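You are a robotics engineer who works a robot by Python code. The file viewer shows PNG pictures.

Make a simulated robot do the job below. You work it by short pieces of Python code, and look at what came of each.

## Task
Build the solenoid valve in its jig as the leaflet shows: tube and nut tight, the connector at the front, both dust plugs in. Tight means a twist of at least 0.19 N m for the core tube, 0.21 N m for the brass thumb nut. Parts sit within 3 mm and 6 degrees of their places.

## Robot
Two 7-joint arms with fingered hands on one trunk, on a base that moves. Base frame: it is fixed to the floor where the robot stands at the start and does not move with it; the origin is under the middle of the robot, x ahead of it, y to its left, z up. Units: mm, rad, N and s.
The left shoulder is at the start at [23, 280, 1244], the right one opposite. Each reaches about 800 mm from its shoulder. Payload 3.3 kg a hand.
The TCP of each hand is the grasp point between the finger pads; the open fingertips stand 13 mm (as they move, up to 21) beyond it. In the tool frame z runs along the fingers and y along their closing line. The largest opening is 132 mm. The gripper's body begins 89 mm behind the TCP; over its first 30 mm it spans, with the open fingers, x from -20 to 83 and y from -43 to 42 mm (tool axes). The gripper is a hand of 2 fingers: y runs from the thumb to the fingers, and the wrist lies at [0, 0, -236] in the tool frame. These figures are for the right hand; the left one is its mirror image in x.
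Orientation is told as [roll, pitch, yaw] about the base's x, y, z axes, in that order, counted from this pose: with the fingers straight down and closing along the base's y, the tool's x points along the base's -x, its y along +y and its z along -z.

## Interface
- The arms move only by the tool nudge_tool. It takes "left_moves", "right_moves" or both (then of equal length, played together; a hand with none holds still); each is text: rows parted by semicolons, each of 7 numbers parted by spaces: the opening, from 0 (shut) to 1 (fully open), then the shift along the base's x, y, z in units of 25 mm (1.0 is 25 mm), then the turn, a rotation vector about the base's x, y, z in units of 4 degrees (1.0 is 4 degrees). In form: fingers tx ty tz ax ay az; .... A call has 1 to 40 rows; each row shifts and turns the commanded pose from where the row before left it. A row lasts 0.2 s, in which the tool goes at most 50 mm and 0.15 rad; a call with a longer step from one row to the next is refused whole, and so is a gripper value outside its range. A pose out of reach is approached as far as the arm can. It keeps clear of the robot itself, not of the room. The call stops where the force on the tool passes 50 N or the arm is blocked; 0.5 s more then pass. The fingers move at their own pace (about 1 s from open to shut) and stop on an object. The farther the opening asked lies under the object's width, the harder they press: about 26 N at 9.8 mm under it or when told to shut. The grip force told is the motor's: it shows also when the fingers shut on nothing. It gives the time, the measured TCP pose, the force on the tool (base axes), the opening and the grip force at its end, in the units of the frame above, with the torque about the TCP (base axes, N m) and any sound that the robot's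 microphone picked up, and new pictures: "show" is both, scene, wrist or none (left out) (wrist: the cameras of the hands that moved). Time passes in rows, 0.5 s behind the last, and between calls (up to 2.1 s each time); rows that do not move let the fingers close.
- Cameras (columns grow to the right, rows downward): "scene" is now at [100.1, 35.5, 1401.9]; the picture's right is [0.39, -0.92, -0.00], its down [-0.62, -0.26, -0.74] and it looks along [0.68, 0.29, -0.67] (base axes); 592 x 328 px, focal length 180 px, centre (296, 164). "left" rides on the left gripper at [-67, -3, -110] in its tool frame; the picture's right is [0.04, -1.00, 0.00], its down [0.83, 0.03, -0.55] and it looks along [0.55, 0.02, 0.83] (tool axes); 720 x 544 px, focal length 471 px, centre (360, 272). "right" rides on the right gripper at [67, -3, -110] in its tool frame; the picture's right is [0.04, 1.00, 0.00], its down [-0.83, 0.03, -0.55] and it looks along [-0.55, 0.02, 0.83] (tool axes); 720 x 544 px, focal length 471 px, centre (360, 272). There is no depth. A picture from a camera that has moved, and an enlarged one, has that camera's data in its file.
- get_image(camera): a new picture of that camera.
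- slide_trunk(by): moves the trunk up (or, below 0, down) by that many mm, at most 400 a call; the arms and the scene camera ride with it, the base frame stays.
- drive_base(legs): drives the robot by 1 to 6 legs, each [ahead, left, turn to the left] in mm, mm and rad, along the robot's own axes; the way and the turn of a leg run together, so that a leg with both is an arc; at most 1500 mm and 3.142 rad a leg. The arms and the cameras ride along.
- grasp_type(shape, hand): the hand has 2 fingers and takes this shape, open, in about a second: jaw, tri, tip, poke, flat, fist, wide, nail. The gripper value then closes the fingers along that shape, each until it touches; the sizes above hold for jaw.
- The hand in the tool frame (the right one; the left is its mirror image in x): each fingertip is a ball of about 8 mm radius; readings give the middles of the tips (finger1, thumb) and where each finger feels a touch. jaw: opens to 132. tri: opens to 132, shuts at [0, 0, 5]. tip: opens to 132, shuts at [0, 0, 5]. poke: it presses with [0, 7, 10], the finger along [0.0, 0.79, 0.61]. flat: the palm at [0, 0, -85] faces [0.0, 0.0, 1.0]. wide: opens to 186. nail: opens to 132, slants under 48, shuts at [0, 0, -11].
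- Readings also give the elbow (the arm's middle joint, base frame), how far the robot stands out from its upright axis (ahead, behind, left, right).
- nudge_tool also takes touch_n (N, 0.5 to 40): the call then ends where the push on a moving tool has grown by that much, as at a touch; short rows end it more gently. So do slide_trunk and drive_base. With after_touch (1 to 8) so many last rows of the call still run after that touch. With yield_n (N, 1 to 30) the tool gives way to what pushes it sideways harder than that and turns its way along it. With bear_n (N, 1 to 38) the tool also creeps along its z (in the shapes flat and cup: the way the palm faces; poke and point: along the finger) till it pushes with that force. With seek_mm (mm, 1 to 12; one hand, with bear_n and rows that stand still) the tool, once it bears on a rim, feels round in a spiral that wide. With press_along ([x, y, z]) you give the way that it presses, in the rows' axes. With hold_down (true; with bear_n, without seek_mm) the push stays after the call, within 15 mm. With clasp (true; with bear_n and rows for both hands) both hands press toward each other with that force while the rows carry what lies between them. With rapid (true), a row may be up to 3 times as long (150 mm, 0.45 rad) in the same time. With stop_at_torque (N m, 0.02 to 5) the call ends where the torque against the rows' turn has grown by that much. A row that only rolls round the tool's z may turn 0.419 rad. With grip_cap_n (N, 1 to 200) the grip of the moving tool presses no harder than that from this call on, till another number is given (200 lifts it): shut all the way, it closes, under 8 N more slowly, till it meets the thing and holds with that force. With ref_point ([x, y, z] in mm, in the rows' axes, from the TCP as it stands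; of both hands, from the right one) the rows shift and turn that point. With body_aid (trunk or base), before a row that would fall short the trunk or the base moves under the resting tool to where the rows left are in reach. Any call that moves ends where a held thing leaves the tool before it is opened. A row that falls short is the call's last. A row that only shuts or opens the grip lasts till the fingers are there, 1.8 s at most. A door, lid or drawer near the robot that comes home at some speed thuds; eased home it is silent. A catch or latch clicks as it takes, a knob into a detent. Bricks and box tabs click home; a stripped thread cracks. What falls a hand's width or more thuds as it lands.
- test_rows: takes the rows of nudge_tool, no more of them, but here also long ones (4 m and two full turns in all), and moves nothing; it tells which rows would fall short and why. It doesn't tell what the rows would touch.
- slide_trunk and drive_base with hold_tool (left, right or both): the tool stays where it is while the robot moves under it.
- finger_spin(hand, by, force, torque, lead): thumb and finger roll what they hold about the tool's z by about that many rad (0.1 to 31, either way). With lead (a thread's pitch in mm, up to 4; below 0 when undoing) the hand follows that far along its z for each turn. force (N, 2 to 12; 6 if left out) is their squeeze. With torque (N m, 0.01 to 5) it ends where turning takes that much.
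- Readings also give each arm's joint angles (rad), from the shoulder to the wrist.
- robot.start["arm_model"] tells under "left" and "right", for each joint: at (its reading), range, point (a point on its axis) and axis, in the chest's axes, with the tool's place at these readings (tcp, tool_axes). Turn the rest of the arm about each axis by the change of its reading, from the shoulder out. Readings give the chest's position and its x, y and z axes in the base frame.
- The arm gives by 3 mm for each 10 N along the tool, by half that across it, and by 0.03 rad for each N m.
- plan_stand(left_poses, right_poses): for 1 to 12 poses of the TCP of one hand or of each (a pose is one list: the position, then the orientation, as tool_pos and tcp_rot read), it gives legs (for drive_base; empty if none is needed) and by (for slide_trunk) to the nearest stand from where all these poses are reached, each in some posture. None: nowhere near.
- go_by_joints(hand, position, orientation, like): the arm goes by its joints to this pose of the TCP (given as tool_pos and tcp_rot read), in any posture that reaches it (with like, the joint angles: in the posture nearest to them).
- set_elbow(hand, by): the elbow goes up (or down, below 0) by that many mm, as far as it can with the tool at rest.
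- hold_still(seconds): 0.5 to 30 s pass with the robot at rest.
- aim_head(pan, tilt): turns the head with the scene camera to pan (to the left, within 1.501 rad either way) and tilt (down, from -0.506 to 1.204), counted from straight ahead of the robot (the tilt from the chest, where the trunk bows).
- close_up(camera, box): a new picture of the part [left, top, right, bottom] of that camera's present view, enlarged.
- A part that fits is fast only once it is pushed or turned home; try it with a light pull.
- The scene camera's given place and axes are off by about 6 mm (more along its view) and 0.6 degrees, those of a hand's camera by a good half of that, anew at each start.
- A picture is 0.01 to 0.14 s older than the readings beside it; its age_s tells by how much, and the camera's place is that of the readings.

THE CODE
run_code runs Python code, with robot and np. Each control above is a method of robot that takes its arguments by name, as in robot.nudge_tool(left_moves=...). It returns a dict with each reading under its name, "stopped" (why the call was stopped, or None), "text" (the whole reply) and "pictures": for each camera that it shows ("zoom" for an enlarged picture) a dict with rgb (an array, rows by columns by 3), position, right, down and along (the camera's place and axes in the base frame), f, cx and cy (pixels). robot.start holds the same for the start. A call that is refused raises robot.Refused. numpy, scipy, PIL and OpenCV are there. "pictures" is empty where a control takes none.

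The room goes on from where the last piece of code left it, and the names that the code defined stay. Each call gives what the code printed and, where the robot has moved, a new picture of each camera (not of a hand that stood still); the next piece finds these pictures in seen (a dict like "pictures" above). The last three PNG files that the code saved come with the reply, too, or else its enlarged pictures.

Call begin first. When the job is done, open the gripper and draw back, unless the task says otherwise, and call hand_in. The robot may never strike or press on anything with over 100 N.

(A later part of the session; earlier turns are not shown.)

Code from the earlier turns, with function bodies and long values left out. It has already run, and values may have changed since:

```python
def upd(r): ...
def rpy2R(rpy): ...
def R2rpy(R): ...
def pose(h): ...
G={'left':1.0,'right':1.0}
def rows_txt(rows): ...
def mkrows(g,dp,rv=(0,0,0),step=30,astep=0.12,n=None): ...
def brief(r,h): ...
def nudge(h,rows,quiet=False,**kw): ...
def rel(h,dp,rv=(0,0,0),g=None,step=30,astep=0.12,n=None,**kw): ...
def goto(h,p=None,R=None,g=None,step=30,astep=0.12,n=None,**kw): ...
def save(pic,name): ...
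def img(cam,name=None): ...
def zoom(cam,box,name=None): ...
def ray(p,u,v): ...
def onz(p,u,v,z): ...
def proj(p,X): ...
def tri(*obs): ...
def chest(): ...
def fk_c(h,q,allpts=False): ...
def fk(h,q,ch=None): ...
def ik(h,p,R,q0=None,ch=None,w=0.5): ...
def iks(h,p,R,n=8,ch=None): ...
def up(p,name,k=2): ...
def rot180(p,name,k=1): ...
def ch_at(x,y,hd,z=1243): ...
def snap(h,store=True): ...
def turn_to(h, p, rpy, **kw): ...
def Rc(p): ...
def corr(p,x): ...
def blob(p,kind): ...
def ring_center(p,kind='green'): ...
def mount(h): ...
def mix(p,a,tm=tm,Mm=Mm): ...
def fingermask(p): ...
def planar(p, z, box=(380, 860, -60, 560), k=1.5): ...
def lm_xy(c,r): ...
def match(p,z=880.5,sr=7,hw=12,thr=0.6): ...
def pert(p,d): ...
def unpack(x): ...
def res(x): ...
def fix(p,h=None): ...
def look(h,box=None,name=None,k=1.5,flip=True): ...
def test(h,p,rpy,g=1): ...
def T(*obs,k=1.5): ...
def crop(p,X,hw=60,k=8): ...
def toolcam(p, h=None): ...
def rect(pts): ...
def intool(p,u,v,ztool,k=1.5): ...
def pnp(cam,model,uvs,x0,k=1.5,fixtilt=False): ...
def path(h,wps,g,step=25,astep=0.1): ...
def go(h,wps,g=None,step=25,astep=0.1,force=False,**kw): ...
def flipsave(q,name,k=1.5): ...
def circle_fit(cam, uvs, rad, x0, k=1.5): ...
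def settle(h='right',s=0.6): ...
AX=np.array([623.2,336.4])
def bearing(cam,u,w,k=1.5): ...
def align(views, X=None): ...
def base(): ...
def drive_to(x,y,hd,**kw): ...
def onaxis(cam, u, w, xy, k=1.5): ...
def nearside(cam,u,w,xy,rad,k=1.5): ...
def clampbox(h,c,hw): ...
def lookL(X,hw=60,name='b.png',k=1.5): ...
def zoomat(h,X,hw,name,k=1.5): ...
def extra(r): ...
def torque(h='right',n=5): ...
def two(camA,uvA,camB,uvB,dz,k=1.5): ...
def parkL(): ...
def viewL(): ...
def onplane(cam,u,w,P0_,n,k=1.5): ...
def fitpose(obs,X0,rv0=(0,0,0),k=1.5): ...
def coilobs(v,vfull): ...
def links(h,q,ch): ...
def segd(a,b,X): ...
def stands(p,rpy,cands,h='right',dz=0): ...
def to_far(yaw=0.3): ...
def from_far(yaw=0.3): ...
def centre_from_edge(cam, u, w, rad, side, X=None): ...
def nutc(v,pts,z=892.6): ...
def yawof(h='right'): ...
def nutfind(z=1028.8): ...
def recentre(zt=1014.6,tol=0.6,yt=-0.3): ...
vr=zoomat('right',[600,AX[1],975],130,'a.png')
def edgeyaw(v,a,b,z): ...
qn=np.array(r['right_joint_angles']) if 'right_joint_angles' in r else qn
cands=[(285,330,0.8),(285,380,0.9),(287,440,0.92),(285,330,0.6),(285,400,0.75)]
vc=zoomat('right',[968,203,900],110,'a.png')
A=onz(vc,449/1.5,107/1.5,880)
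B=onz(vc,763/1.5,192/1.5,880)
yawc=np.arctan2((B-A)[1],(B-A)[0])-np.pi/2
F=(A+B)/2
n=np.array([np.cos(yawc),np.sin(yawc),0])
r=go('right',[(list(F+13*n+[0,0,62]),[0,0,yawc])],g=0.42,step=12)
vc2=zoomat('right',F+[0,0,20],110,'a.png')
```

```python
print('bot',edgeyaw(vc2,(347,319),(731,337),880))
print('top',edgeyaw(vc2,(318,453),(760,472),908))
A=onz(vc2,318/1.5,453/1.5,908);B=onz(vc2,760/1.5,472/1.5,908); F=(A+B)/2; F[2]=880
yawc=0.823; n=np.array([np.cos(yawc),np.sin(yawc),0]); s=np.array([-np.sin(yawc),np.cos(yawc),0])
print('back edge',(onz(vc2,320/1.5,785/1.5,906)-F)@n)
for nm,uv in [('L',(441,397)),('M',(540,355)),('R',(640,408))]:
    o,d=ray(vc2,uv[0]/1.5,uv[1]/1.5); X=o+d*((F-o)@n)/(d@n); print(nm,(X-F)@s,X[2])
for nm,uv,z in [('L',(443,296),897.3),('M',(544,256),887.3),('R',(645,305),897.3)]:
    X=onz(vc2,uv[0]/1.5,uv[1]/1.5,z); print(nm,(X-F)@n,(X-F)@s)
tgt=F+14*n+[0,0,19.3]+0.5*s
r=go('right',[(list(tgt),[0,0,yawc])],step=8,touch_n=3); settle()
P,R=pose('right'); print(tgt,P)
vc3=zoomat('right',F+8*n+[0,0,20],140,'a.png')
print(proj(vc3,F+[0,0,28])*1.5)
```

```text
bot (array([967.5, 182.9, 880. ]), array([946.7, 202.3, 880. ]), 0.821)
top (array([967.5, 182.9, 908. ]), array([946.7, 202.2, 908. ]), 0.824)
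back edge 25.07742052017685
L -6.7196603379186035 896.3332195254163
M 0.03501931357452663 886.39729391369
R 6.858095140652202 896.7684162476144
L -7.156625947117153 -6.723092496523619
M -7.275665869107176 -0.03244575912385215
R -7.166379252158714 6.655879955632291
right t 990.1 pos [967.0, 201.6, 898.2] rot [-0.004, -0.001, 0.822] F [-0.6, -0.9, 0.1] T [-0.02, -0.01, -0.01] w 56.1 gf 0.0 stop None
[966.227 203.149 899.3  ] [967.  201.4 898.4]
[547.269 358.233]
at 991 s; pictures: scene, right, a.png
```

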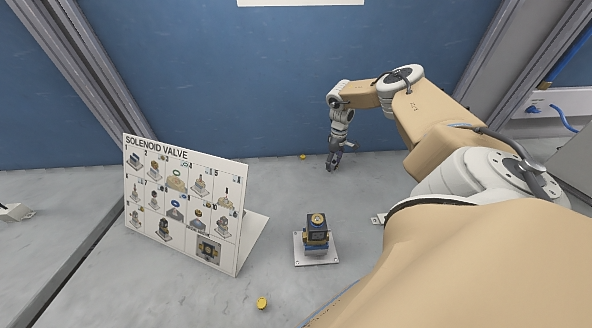

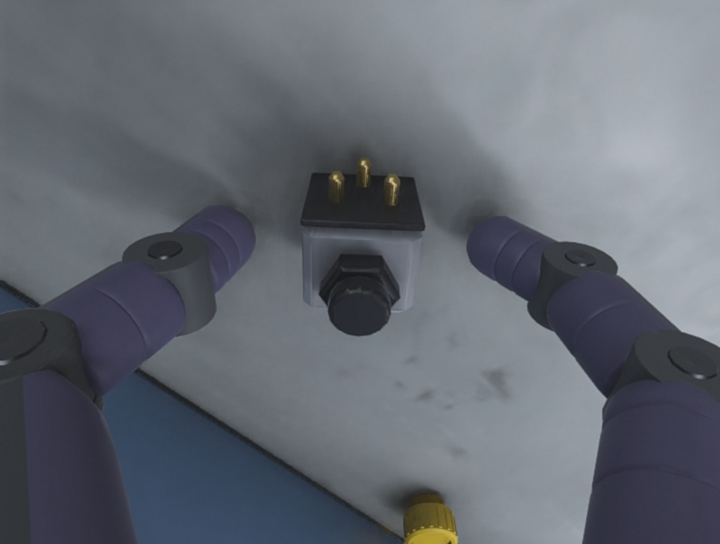

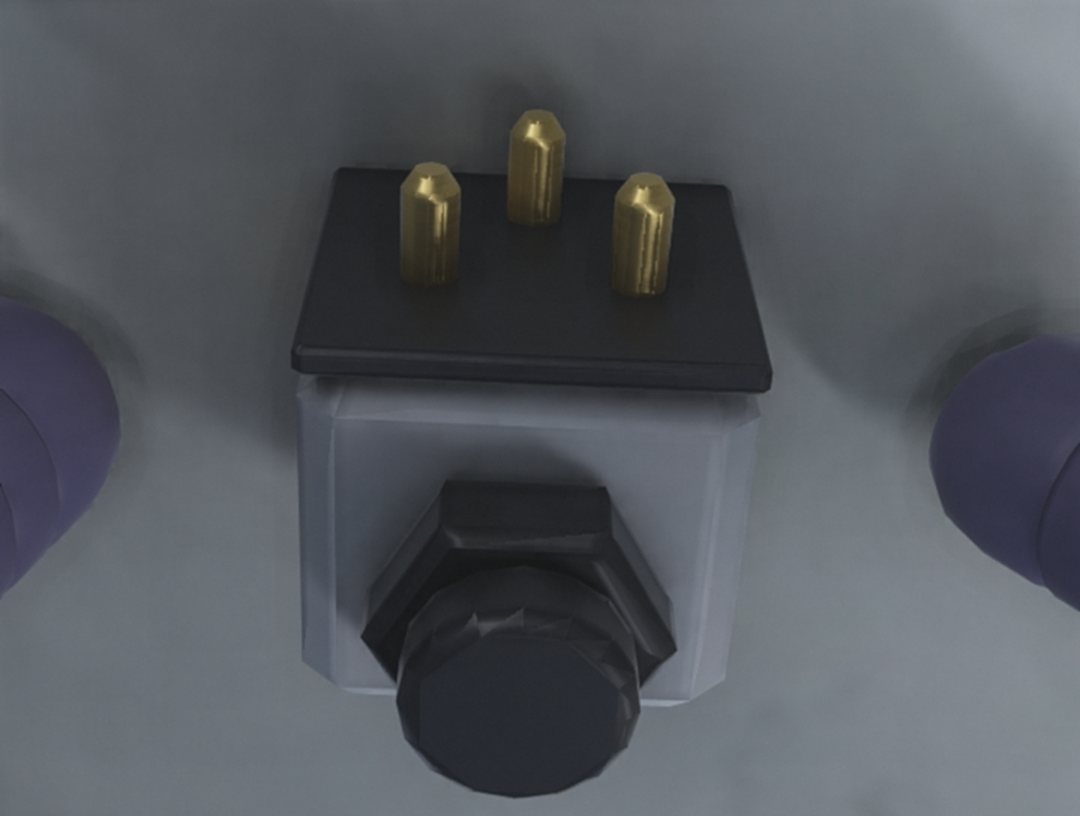

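```python
A=onz(vc3,294/1.5,347/1.5,908);B=onz(vc3,770/1.5,366/1.5,908); F2=(A+B)/2; print(F2, R.T@(F2-P), np.linalg.norm(A-B))
r=nudge('right',[[0,0,0,0,0,0,0]],grip_cap_n=7)
r=nudge('right',[[0,0,0,0,0,0,0]]*4)
r=nudge('right',[[0,0,0,0,0,0,0]]*4,grip_cap_n=20); settle()
P,R=pose('right'); Pgrip=P
vc4=zoomat('right',F+8*n+[0,0,20],140,'a.png')
r=rel('right',[0,0,30],n=5); settle()
P,R=pose('right')
vc5=zoomat('right',P+R@[6,0,-2],140,'b.png')
```

```text
[957.67  191.891 908.   ] [13.307  0.322 -9.615] 28.39950817080434
right t 992.6 pos [967.0, 201.3, 898.3] rot [-0.004, -0.001, 0.822] F [-0.8, 0.0, -0.4] T [0.03, 0.0, 0.01] w 24.5 gf 7.1 stop None
right t 993.5 pos [966.9, 201.3, 898.4] rot [-0.004, -0.001, 0.822] F [0.4, 0.4, 0.1] T [0.03, 0.05, 0.03] w 24.5 gf 6.8 stop None
right t 994.4 pos [966.9, 201.3, 898.3] rot [-0.004, -0.001, 0.822] F [0.9, 0.1, -0.5] T [0.0, 0.03, -0.05] w 23.9 gf 19.4 stop None
right t 996.6 pos [967.3, 203.6, 927.9] rot [-0.004, -0.001, 0.822] F [0.4, 0.0, 0.2] T [0.0, 0.02, 0.02] w 23.9 gf 20.4 stop None
at 997 s; pictures: scene, right, a.png, b.png
```

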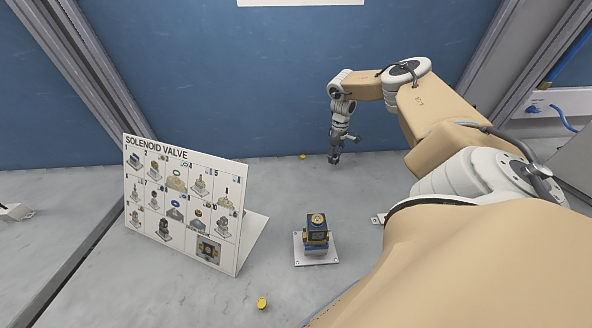

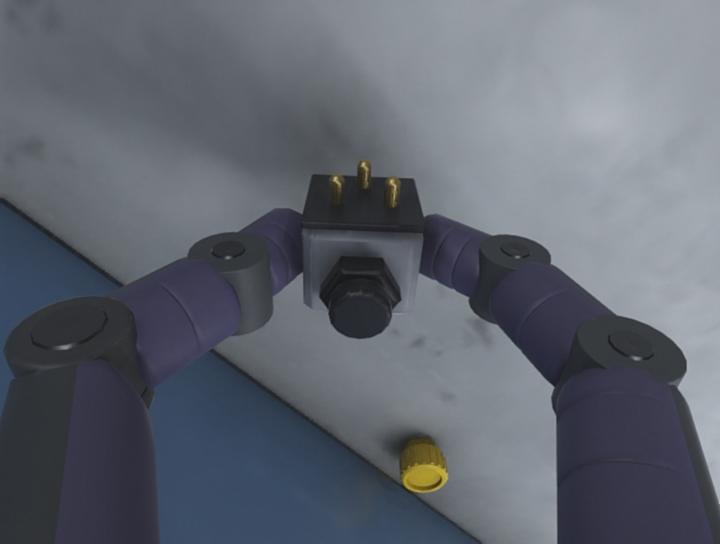

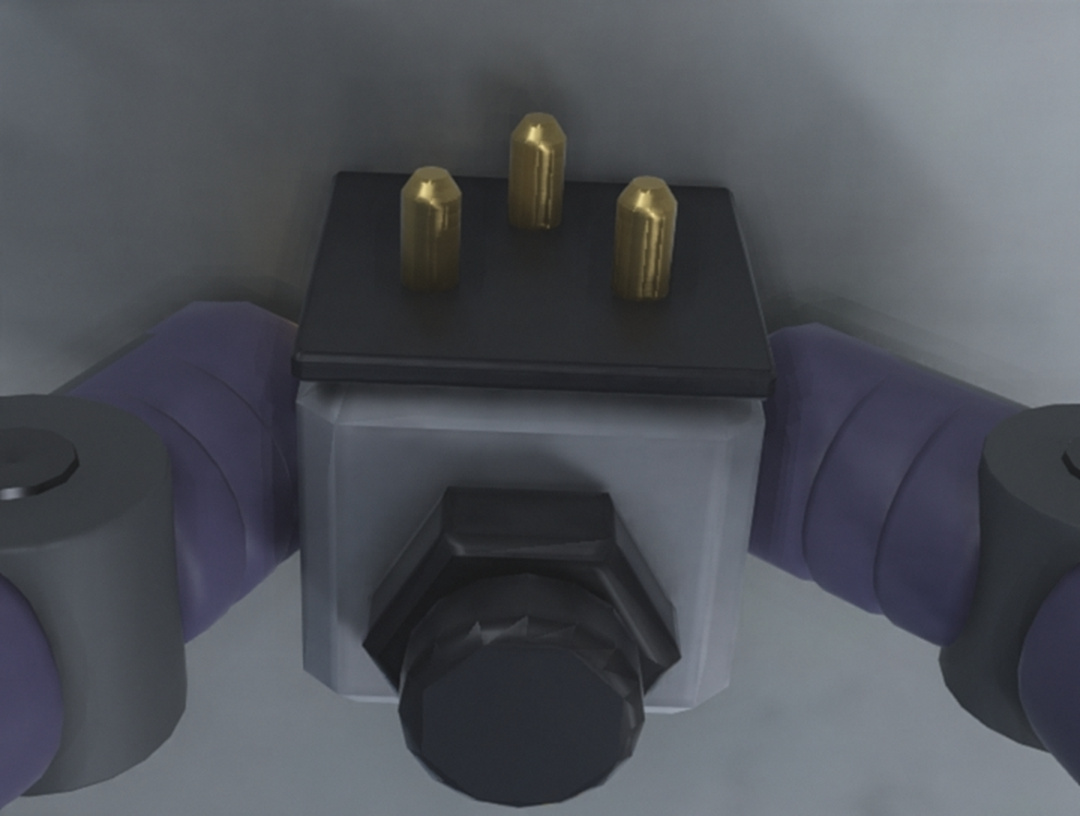

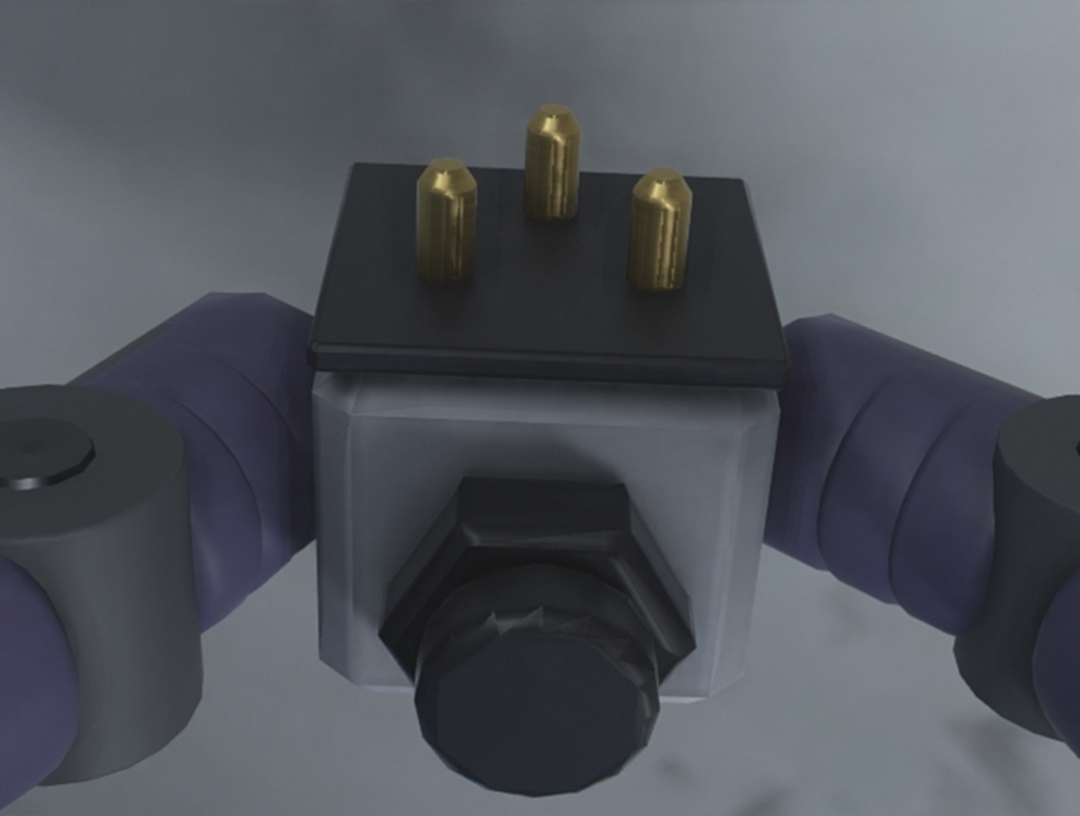

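```python
conref=vc5
r=go('right',[([950,205,970],[0,0,0.82]),([880,220,1010],[0,0,0.82])],step=14)
r=upd(robot.drive_base(legs=[[0,0,float(0.6-base()[2])]])); print(base(),r['stopped']); brief(r,'right')
r=drive_to(202,434,base()[2])
r=upd(robot.drive_base(legs=[[0,0,float(-base()[2])]])); print(base(),r['stopped']); brief(r,'right')
qn=np.array(r['right_joint angles']); print(qn)
for p_ in ([585,337,996],[560,337,996],[550,200,1010]):
    stands(p_,[0,0,3.13],[tuple(base())])
```

```text
right t 999.6 pos [879.5, 218.5, 1009.0] rot [-0.001, 0.001, 0.823] F [0.0, 0.3, -0.4] T [0.0, 0.03, 0.0] w 23.9 gf 19.9 stop None
[284.    386.8     0.598] None
right t 1000.7 pos [850.5, 141.0, 1010.5] rot [0.001, 0.005, 0.688] F [-0.1, 0.1, -0.8] T [0.02, 0.0, -0.05] w 23.9 gf 20.2 stop None
base [207.0, 440.1, 0.601] None L [298.6, 826.5, 1160.9] R [769.5, 188.1, 1009.3] [0.004, 0.003, 0.686]
[203.8   441.1    -0.019] None
right t 1004.5 pos [520.4, -92.8, 1010.4] rot [0.003, 0.001, 0.074] F [-0.2, -0.1, -0.6] T [-0.03, -0.01, -0.02] w 23.9 gf 20.5 stop None
[ 2.431  1.194 -2.44   1.662 -1.485  0.274  0.262]
[585, 337, 996] [0, 0, 3.13]
   (np.float64(203.8), np.float64(441.1), np.float64(-0.019)) [ 2.076  0.053 -2.065  1.649 -1.07   0.453 -1.561] 0.0 0.4 leaflet [443, 204, 179] elbow [ 487.  163. 1369.]
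[560, 337, 996] [0, 0, 3.13]
   (np.float64(203.8), np.float64(441.1), np.float64(-0.019)) [ 2.093  0.08  -2.034  1.779 -1.061  0.412 -1.463] 0.0 0.4 leaflet [453, 219, 189] elbow [ 484.  156. 1374.]
[550, 200, 1010] [0, 0, 3.13]
   (np.float64(203.8), np.float64(441.1), np.float64(-0.019)) [ 2.186  0.516 -2.12   2.043 -1.136  0.357 -1.687] 0.0 0.33 leaflet [556, 335, 319] elbow [ 447.   32. 1381.]
at 1004 s; pictures: scene, right, left
```

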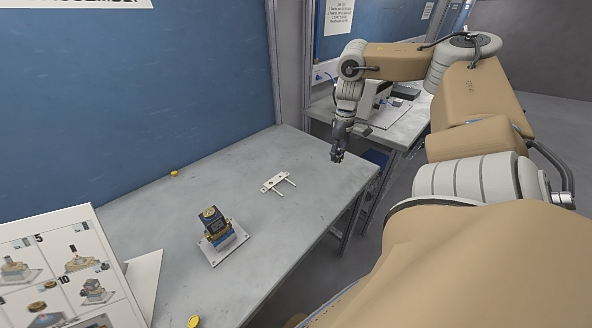

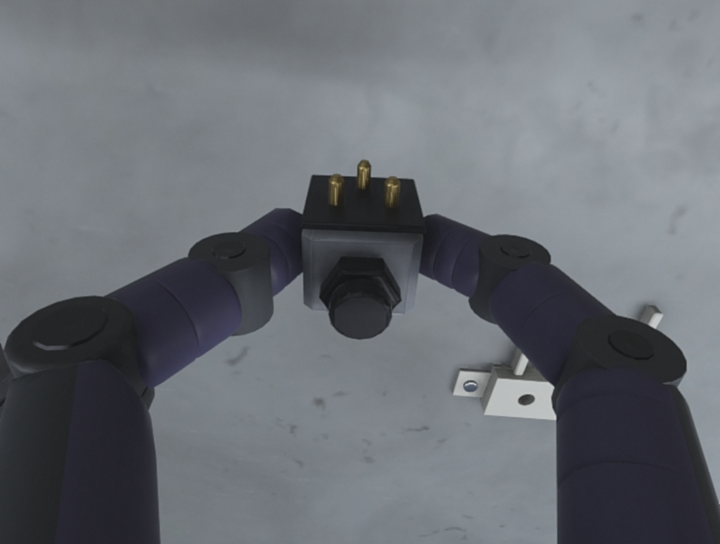

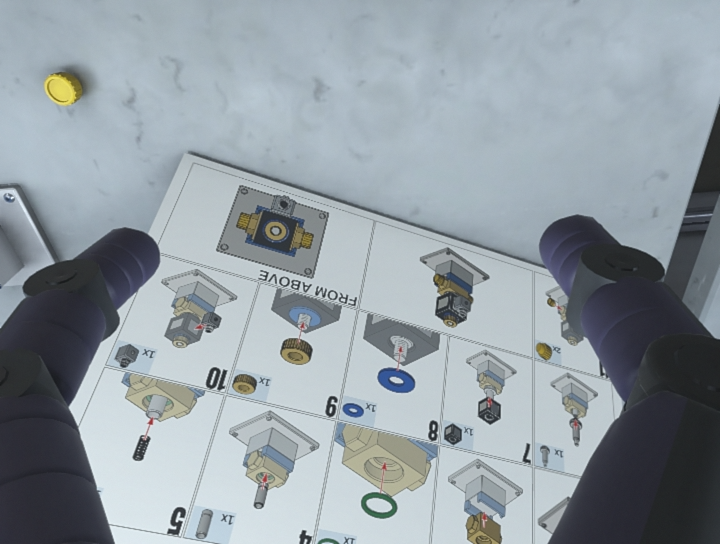

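```python
YC=np.pi-0.009
r=go('right',[([530,30,1010],[0,0,1.1]),([540,130,1010],[0,0,2.2]),([545,220,1005],[0,0,YC]),([552,337,997],[0,0,YC])],step=16,astep=0.1)
r=viewL()
r=go('right',[([560,337,996.1],[0,0,YC])],step=5); settle()
P,R=pose('right'); print(P,yawof())
vr=zoomat('right',P+R@[20,0,-2],170,'a.png')
vl=lookL([590,AX[1],992],110,'b.png')
```

```text
right t 1013.7 pos [554.4, 339.2, 996.9] rot [-0.003, 0.003, 3.127] F [-0.6, -0.9, -0.2] T [-0.03, -0.01, 0.01] w 23.9 gf 20.0 stop None
left t 1017.0 pos [514.7, 437.5, 989.4] rot [-0.003, 0.519, 2.392] F [-0.1, -0.6, -0.3] T [0.01, 0.0, -0.03] w 104.8 gf 0.0 stop None
right t 1017.6 pos [560.4, 335.6, 995.5] rot [0.004, -0.007, 3.138] F [-0.7, -1.3, -1.3] T [-0.02, -0.01, -0.01] w 23.9 gf 19.7 stop None
[560.4 335.5 995.6] -3.145157307258927
at 1018 s; pictures: scene, right, left, a.png, b.png
```

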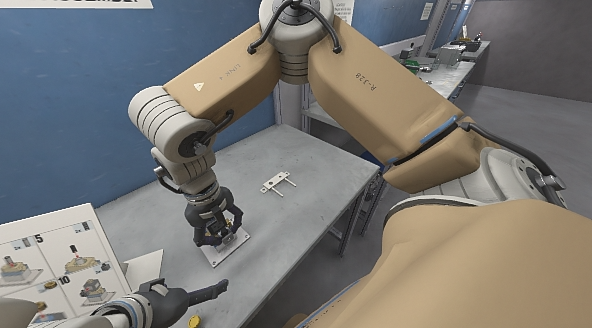

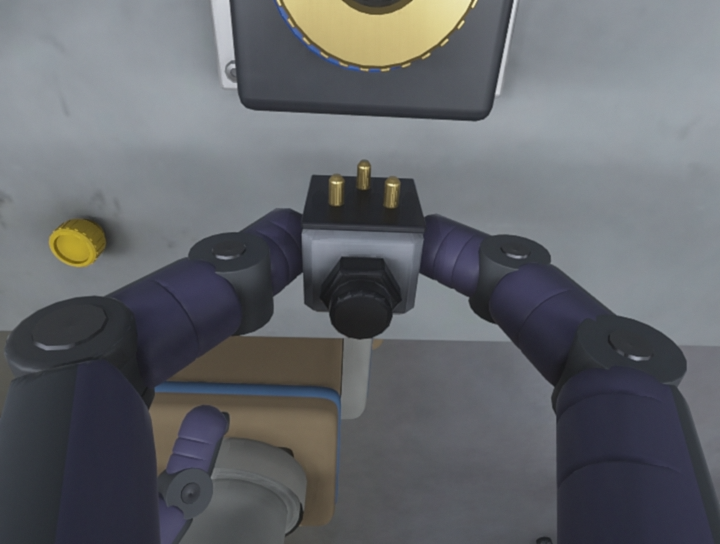

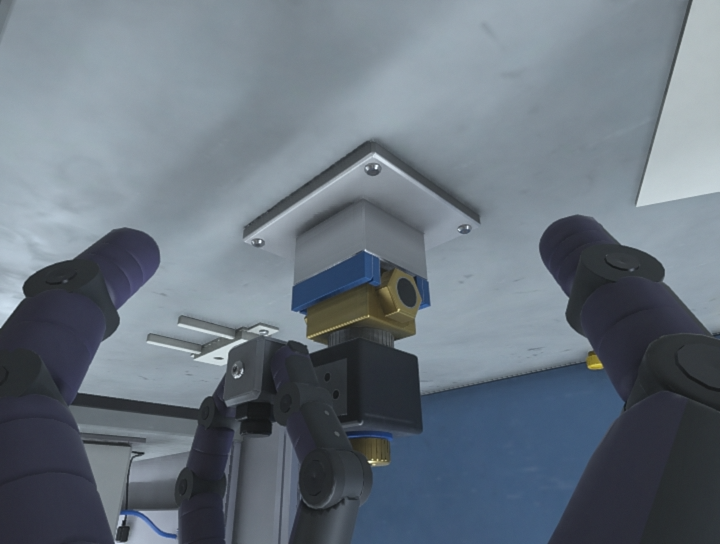

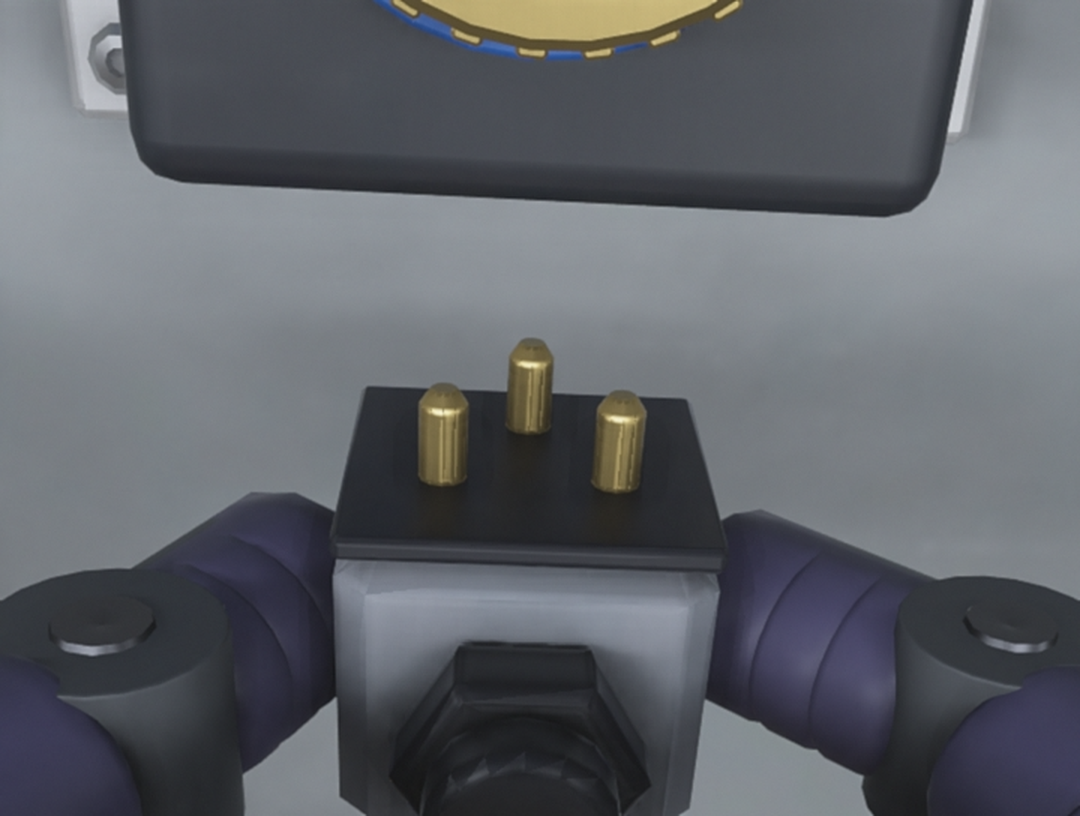

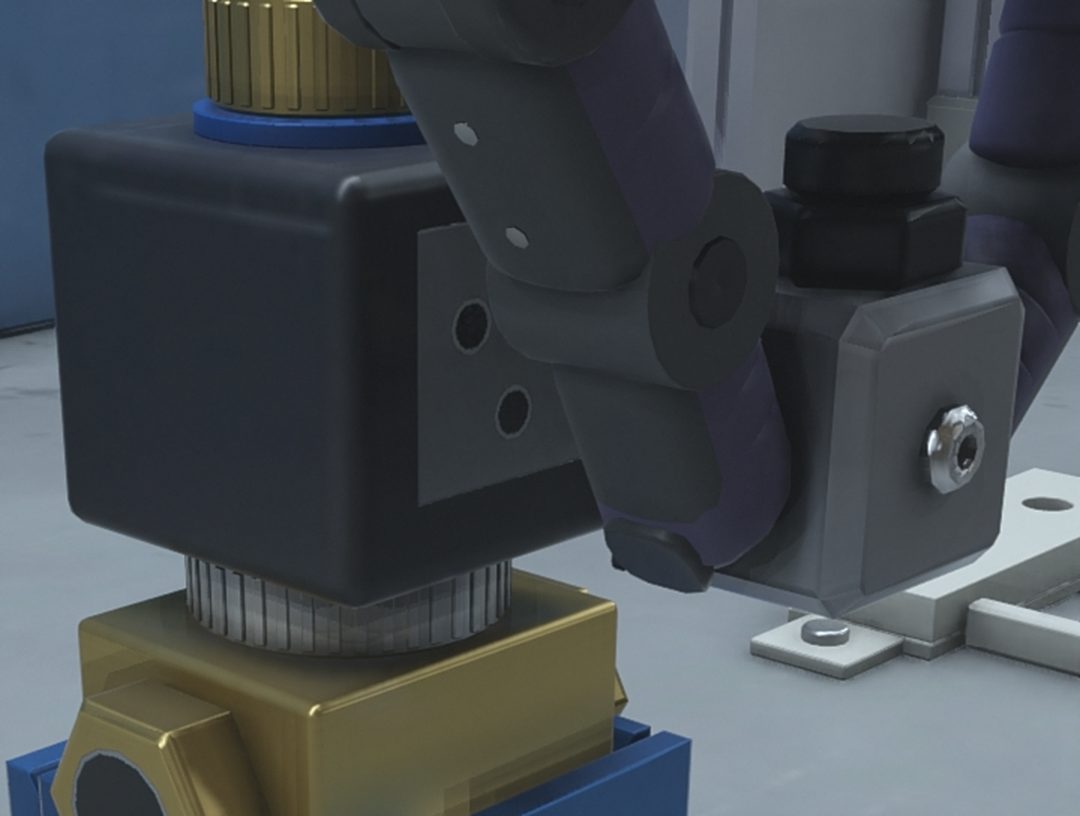

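```python
def O(v,u,w,z): return onz(v,u/1.5,w/1.5,z)
zt=P[2]+9.9
gl,gr=O(vr,333,541,zt),O(vr,724,555,zt); print('gasket',gl,gr,(gl+gr)/2, np.arctan2(*(gl-gr)[[1,0]])-np.pi/2)
cl,cr=O(vr,128,100,1011.5),O(vr,950,125,1011.5); print('coil sides',cl,cr,(cl+cr)/2)
e1,e2=O(vr,190,182,1012),O(vr,885,216,1012); print('coil edge',e1,e2,np.arctan2(*(e1-e2)[[1,0]])-np.pi/2)
def onxplane(v,u,w,x):
    o,d=ray(v,u/1.5,w/1.5); return o+d*(x-o[0])/d[0]
def onyplane(v,u,w,y):
    o,d=ray(v,u/1.5,w/1.5); return o+d*(y-o[1])/d[1]
print('left cam',vl['position'])
for nm,uv in [('plate bl',(419,506)),('plate tl',(417,231)),('hole up',(471,326)),('hole low',(513,411))]:
    print(nm,onxplane(vl,*uv,598.4))
print('gasket bl',onxplane(vl,614,568,(gl+gr)[0]/2))
print('screw',onxplane(vl,965,452,(gl+gr)[0]/2-28.5))
```

```text
gasket [ 573.266  350.309 1005.5  ] [ 573.201  322.111 1005.5  ] [ 573.233  336.21  1005.5  ] -0.002300533072516542
coil sides [ 604.312  360.375 1011.5  ] [ 604.748  313.451 1011.5  ] [ 604.53   336.913 1011.5  ]
coil edge [ 600.007  357.137 1012.   ] [ 599.606  316.396 1012.   ] -0.009861800729805914
left cam [ 434.8  517.1 1051.3]
plate bl [598.4   345.424 981.776]
plate tl [ 598.4    345.355 1009.847]
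hole up [598.4   337.355 999.147]
hole low [598.4   330.629 988.97 ]
gasket bl [573.233 343.989 979.994]
screw [544.733 328.43  993.399]
at 1018 s; pictures: none, as the robot has not moved
```

```python
r=rel('right',[14,0.7,0.9],[0,0,-0.007],n=5,touch_n=2); settle()
P,R=pose('right'); print(P,yawof())
vr=zoomat('right',P+R@[20,0,-2],170,'a.png')
vl=lookL([585,AX[1],992],90,'b.png')
```

```text
right t 1020.2 pos [574.7, 336.0, 995.7] rot [0.003, -0.005, 3.127] F [-0.3, -0.6, 0.4] T [0.04, -0.02, 0.0] w 23.9 gf 20.3 stop None
[574.5 336.  995.6] -3.1561703071970877
at 1021 s; pictures: scene, right, a.png, b.png
```

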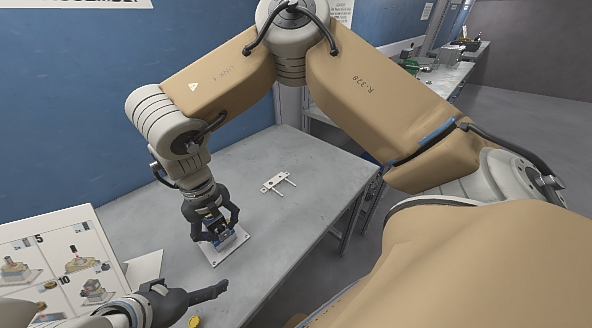

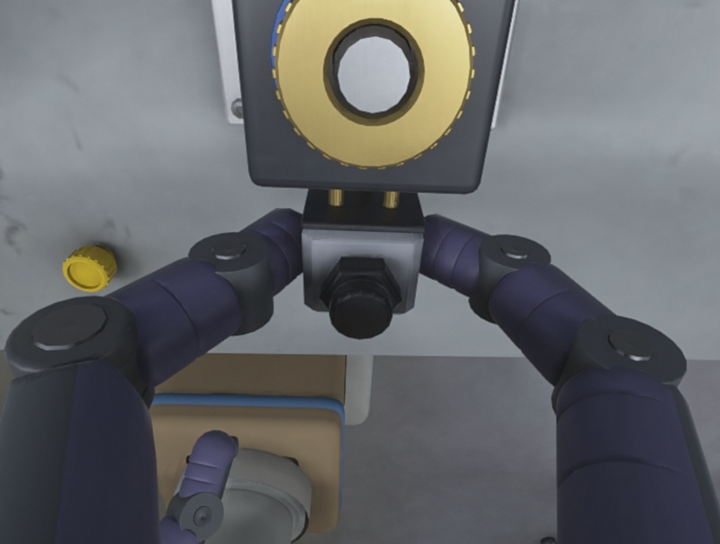

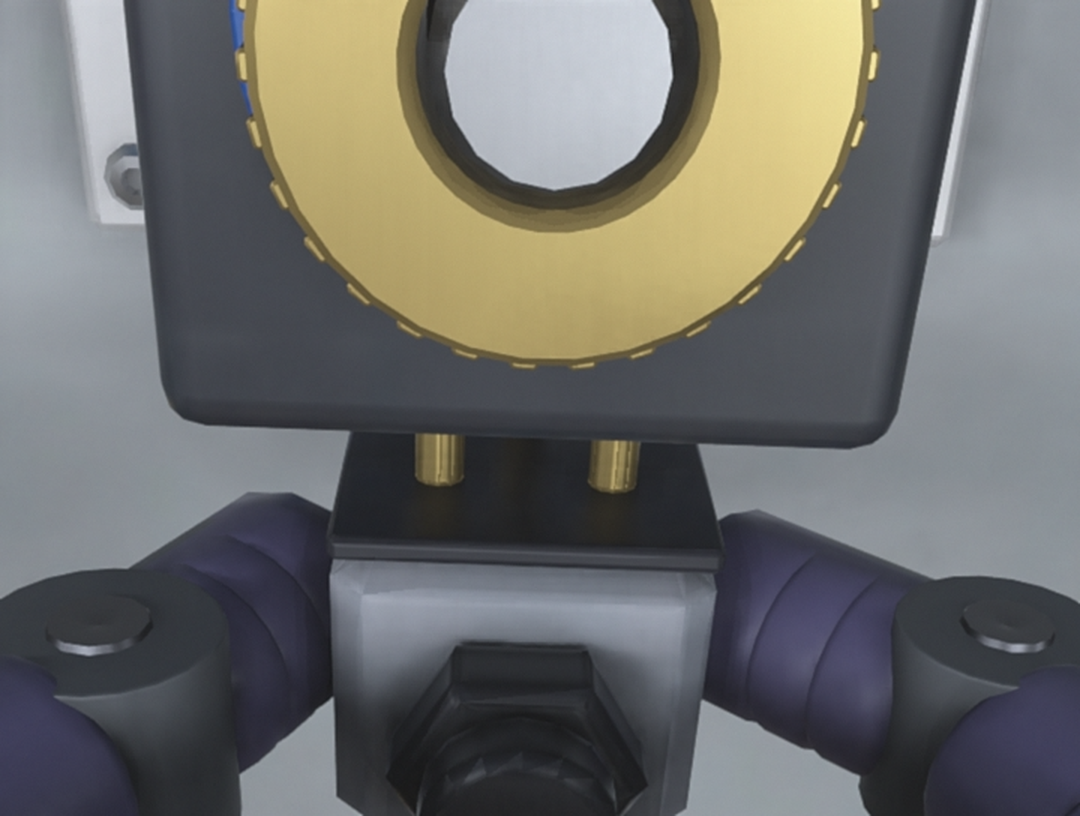

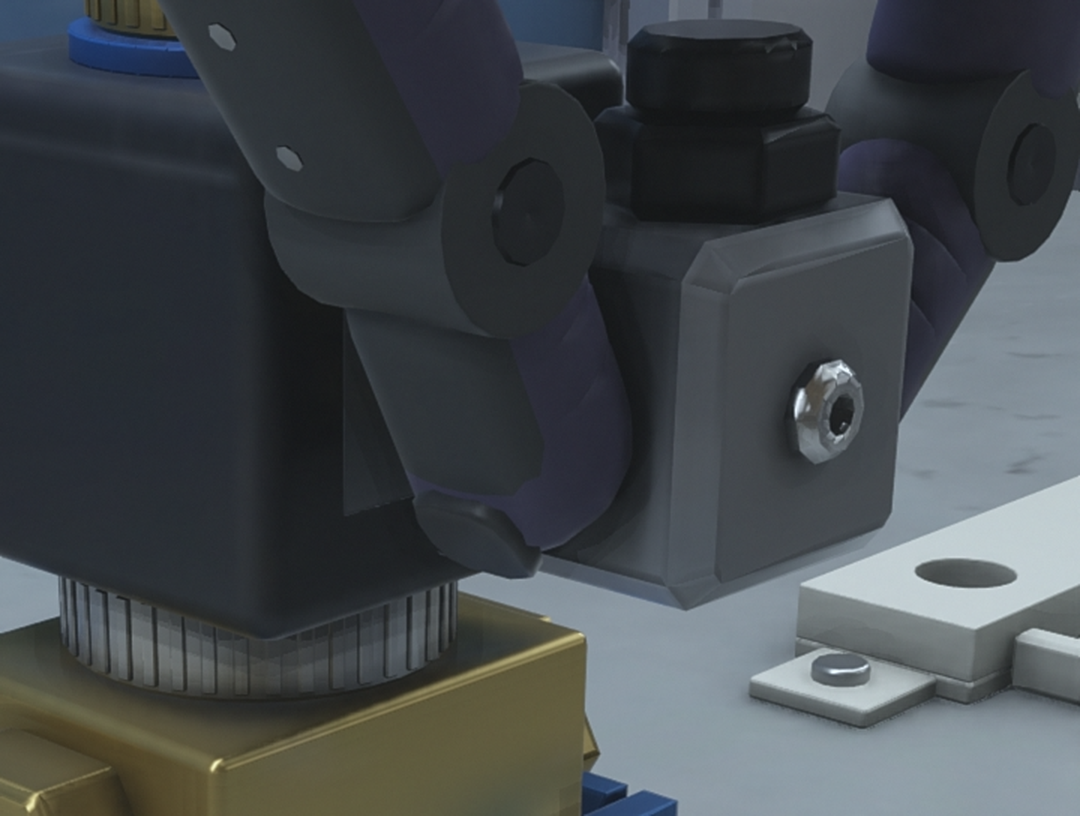

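```python
zt=P[2]+9.9
gl,gr=O(vr,329,541,zt),O(vr,721,555,zt); print('gasket',gl,gr,(gl+gr)/2, np.arctan2(*(gl-gr)[[1,0]])-np.pi/2)
cl,cr=O(vr,157,350,1011.5),O(vr,905,370,1011.5); print('coil sides',cl,cr,(cl+cr)/2)
e1,e2=O(vr,205,425,1012),O(vr,850,447,1012); print('coil edge',e1,e2,np.arctan2(*(e1-e2)[[1,0]])-np.pi/2)
print('stud',O(vr,559,70,1029.5))
pb=onxplane(vl,344,516,598.4); print('plate bl',pb)
for uv in [(545,556),(686,608)]:
    print('bottom edge',onyplane(vl,*uv,pb[1]-3))
print('screw',onyplane(vl,842,413,pb[1]-14), 'back face corners',onyplane(vl,718,583,pb[1]-3),onyplane(vl,727,291,pb[1]-3))
```

```text
gasket [ 587.266  350.817 1005.5  ] [ 586.947  322.427 1005.5  ] [ 587.106  336.622 1005.5  ] -0.01121943197691122
coil sides [ 603.659  360.294 1011.5  ] [ 603.711  313.256 1011.5  ] [ 603.685  336.775 1011.5  ]
coil edge [ 598.91   357.621 1012.   ] [ 598.59   316.041 1012.   ] -0.00768102749598909
stud [ 624.416  336.493 1029.5  ]
plate bl [598.4   345.446 981.761]
bottom edge [578.501 342.446 981.537]
bottom edge [564.003 342.446 980.223]
screw [558.075 331.446 994.598] back face corners [561.046 342.446 982.891] [ 561.618  342.446 1005.341]
at 1021 s; pictures: none, as the robot has not moved
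```

```python
r=rel('right',[0,0.2,1.4],n=2); settle(); print(pose('right')[0])
r=rel('right',[11,0,0],n=11,touch_n=3); extra(r)
t,f=torque(n=2); P,R=pose('right'); print(P,t,f)
vr=zoomat('right',P+R@[20,0,-2],170,'a.png')
vl=lookL([585,AX[1],992],90,'b.png')
```

```text
right t 1021.7 pos [576.0, 336.3, 996.3] rot [0.003, -0.009, 3.126] F [0.7, -0.1, -1.1] T [-0.02, -0.02, -0.01] w 23.9 gf 19.9 stop None
[575.7 335.9 996.6]
right t 1024.1 pos [579.4, 337.9, 997.8] rot [0.004, -0.008, 3.127] F [-0.9, 0.1, -0.7] T [-0.02, 0.0, -0.01] w 23.9 gf 19.9 stop stopped in row 7 (right hand): the force on the tool changed by as much as was asked; the commanded pose now lies on the row's line, as far along as the tool got
["right joints allow a turn about the tool's z of: [4.538, -1.745]", "stopped in row 7 (right hand): the force on the tool changed by as much as was asked; the commanded pose now lies on the row's line, as far along as the tool got"]
[579.4 337.9 997.8] [-0.015 -0.01   0.005] [-1.305  0.58  -0.895]
at 1025 s; pictures: scene, right, a.png, b.png
```

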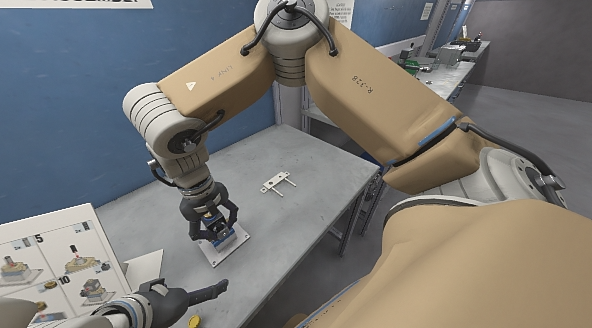

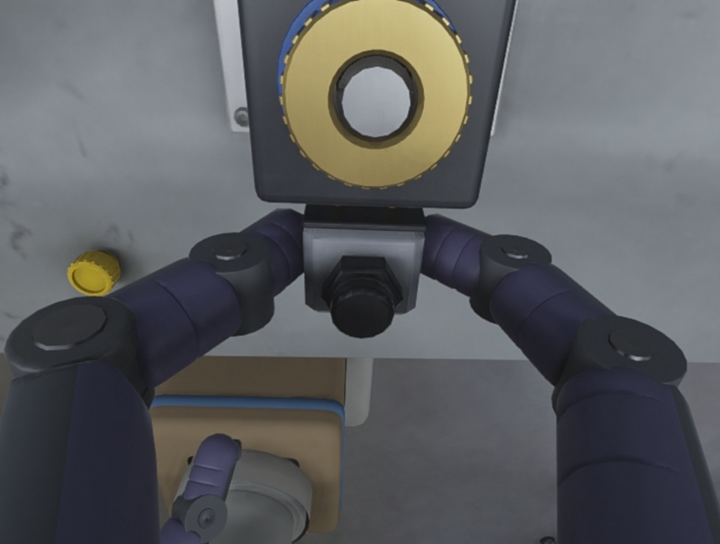

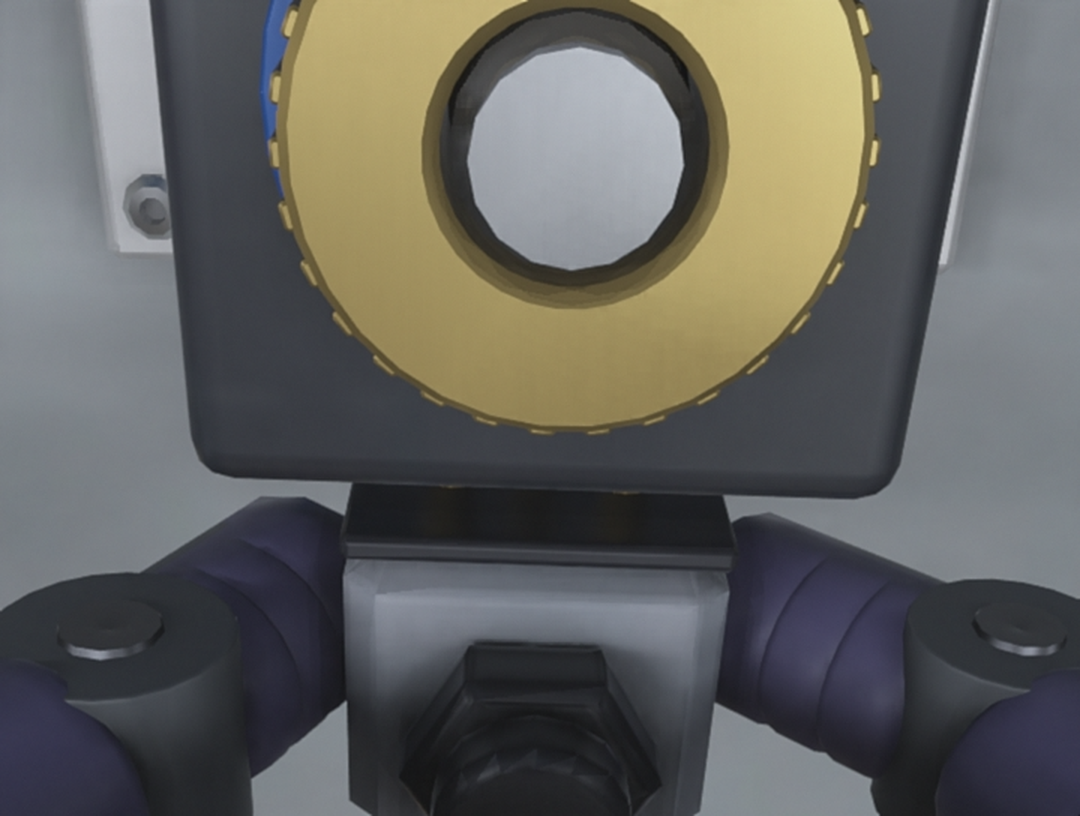

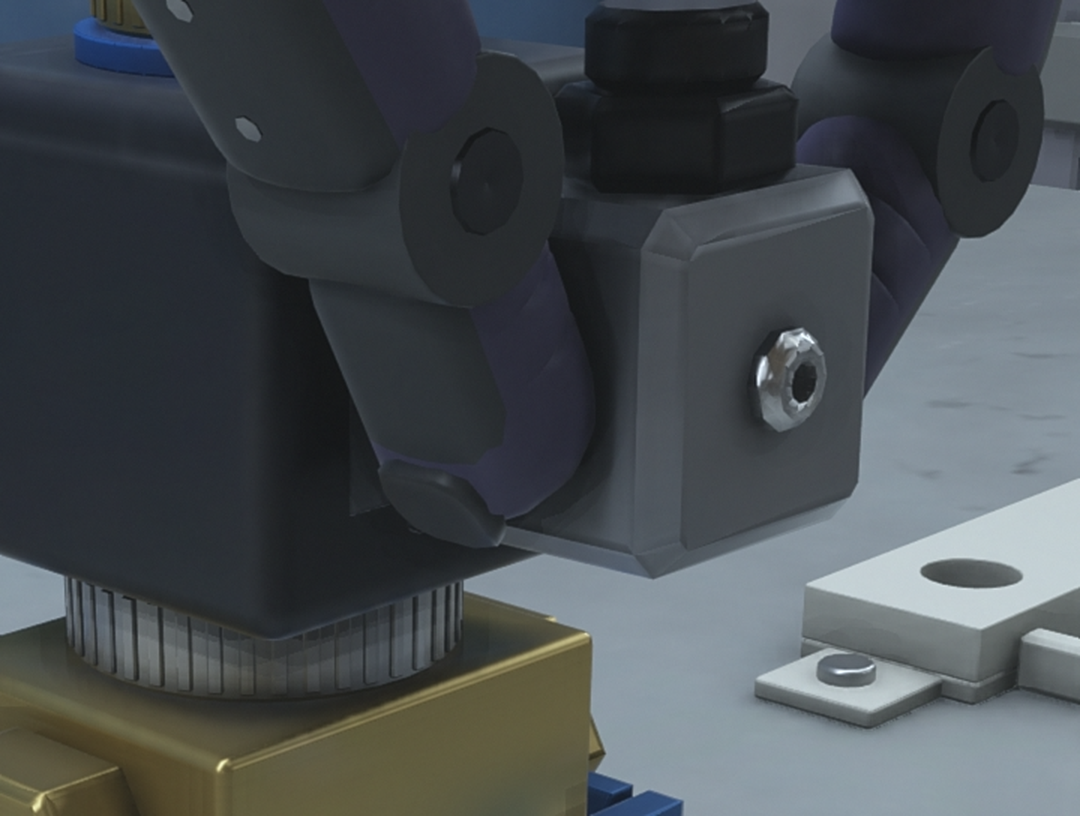

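```python
zt=P[2]+9.3
gl,gr=O(vr,343,541,zt),O(vr,734,555,zt); print('gasket',(gl+gr)/2)
cl,cr=O(vr,187,400,1011.5),O(vr,908,420,1011.5); print('coil sides',(cl+cr)/2)
e1,e2=O(vr,230,477,1012),O(vr,855,498,1012); print('coil edge',(e1+e2)/2)
pb=onxplane(vl,350,515,598.4); print('plate bl',pb, 'centre z',pb[2]+14)
print('screw',onyplane(vl,803,381,pb[1]-14), 'back face corners',onyplane(vl,683,549,pb[1]-3),onyplane(vl,690,260,pb[1]-3))
for i in range(6):
    r=nudge('right',mkrows(0,np.array([0.5,0,0]),np.zeros(3),30,0.1,1),quiet=True)
    t,f=torque(n=1); print(i,pose('right')[0],f.round(1),t.round(2))
    if f[0]<-6.5: break
P,R=pose('right')
vr=zoomat('right',P+R@[20,0,-2],170,'a.png')
vl=lookL([600,AX[1],972],130,'b.png')
```

```text
gasket [ 591.903  337.666 1007.1  ]
coil sides [ 604.523  337.486 1011.5  ]
coil edge [ 599.149  337.634 1012.   ]
plate bl [598.4   345.34  981.834] centre z 995.8342782730418
screw [562.42  331.34  996.407] back face corners [565.124 342.34  984.789] [ 565.692  342.34  1007.093]
0 [579.8 337.8 998.2] [-3.   0.4 -1.1] [-0.01  0.02  0.01]
1 [579.9 337.8 998.2] [-3.4  0.2 -0.8] [-0.02 -0.02  0.03]
2 [579.9 337.8 998.2] [-3.2  0.  -0.8] [0.01 0.02 0.02]
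3 [580.1 337.3 997.4] [-3.5  0.3 -0.6] [-0.04  0.04 -0.02]
4 [579.5 337.8 996. ] [-3.9 -0.2 -0.1] [0.   0.03 0.01]
5 [579.6 337.8 996.1] [-4.  -0.2 -0.4] [-0.06  0.02 -0.01]
at 1030 s; pictures: scene, a.png, b.png
```

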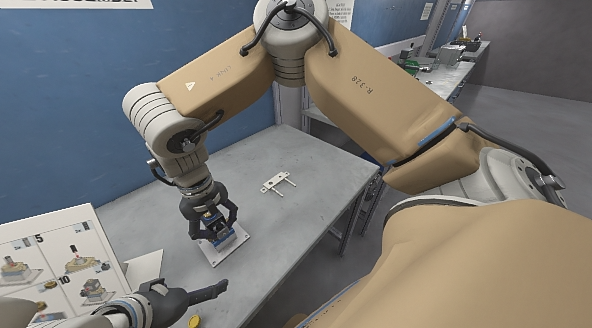

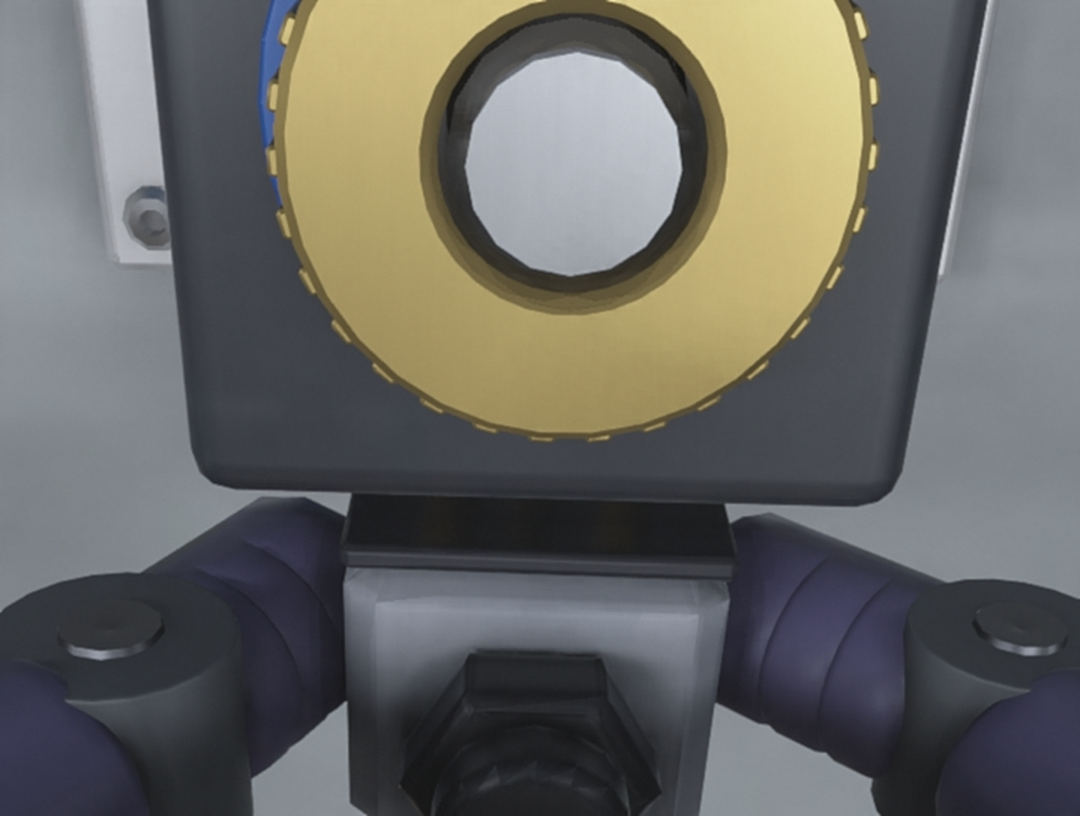

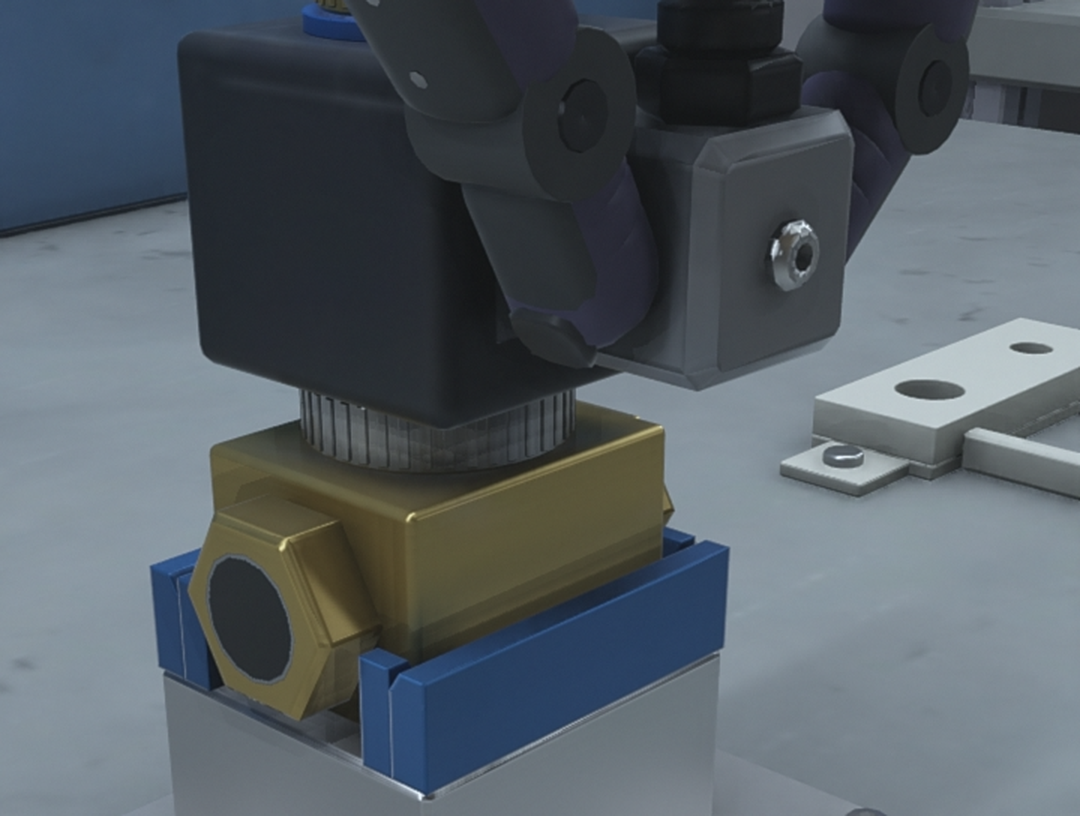

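```python
vlA=vl
for i in range(3):
    r=nudge('right',mkrows(0,np.array([-1.0,0,0]),np.zeros(3),30,0.1,1),quiet=True)
    t,f=torque(n=2); print(i,pose('right')[0],f.round(1),t.round(2))
P,R=pose('right')
vr=zoomat('right',P+R@[20,0,-2],170,'a.png')
vl=lookL([600,AX[1],972],130,'b.png')
```

```text
0 [579.6 337.7 996. ] [-3.3  0.1  0.2] [-0.03  0.   -0.01]
1 [579.1 337.6 996.4] [-2.6  0.2 -1.2] [-0.06  0.02  0.04]
2 [580. 337. 997.] [-1.1  0.2 -1. ] [-0.02  0.04  0.01]
at 1034 s; pictures: scene, a.png, b.png
```

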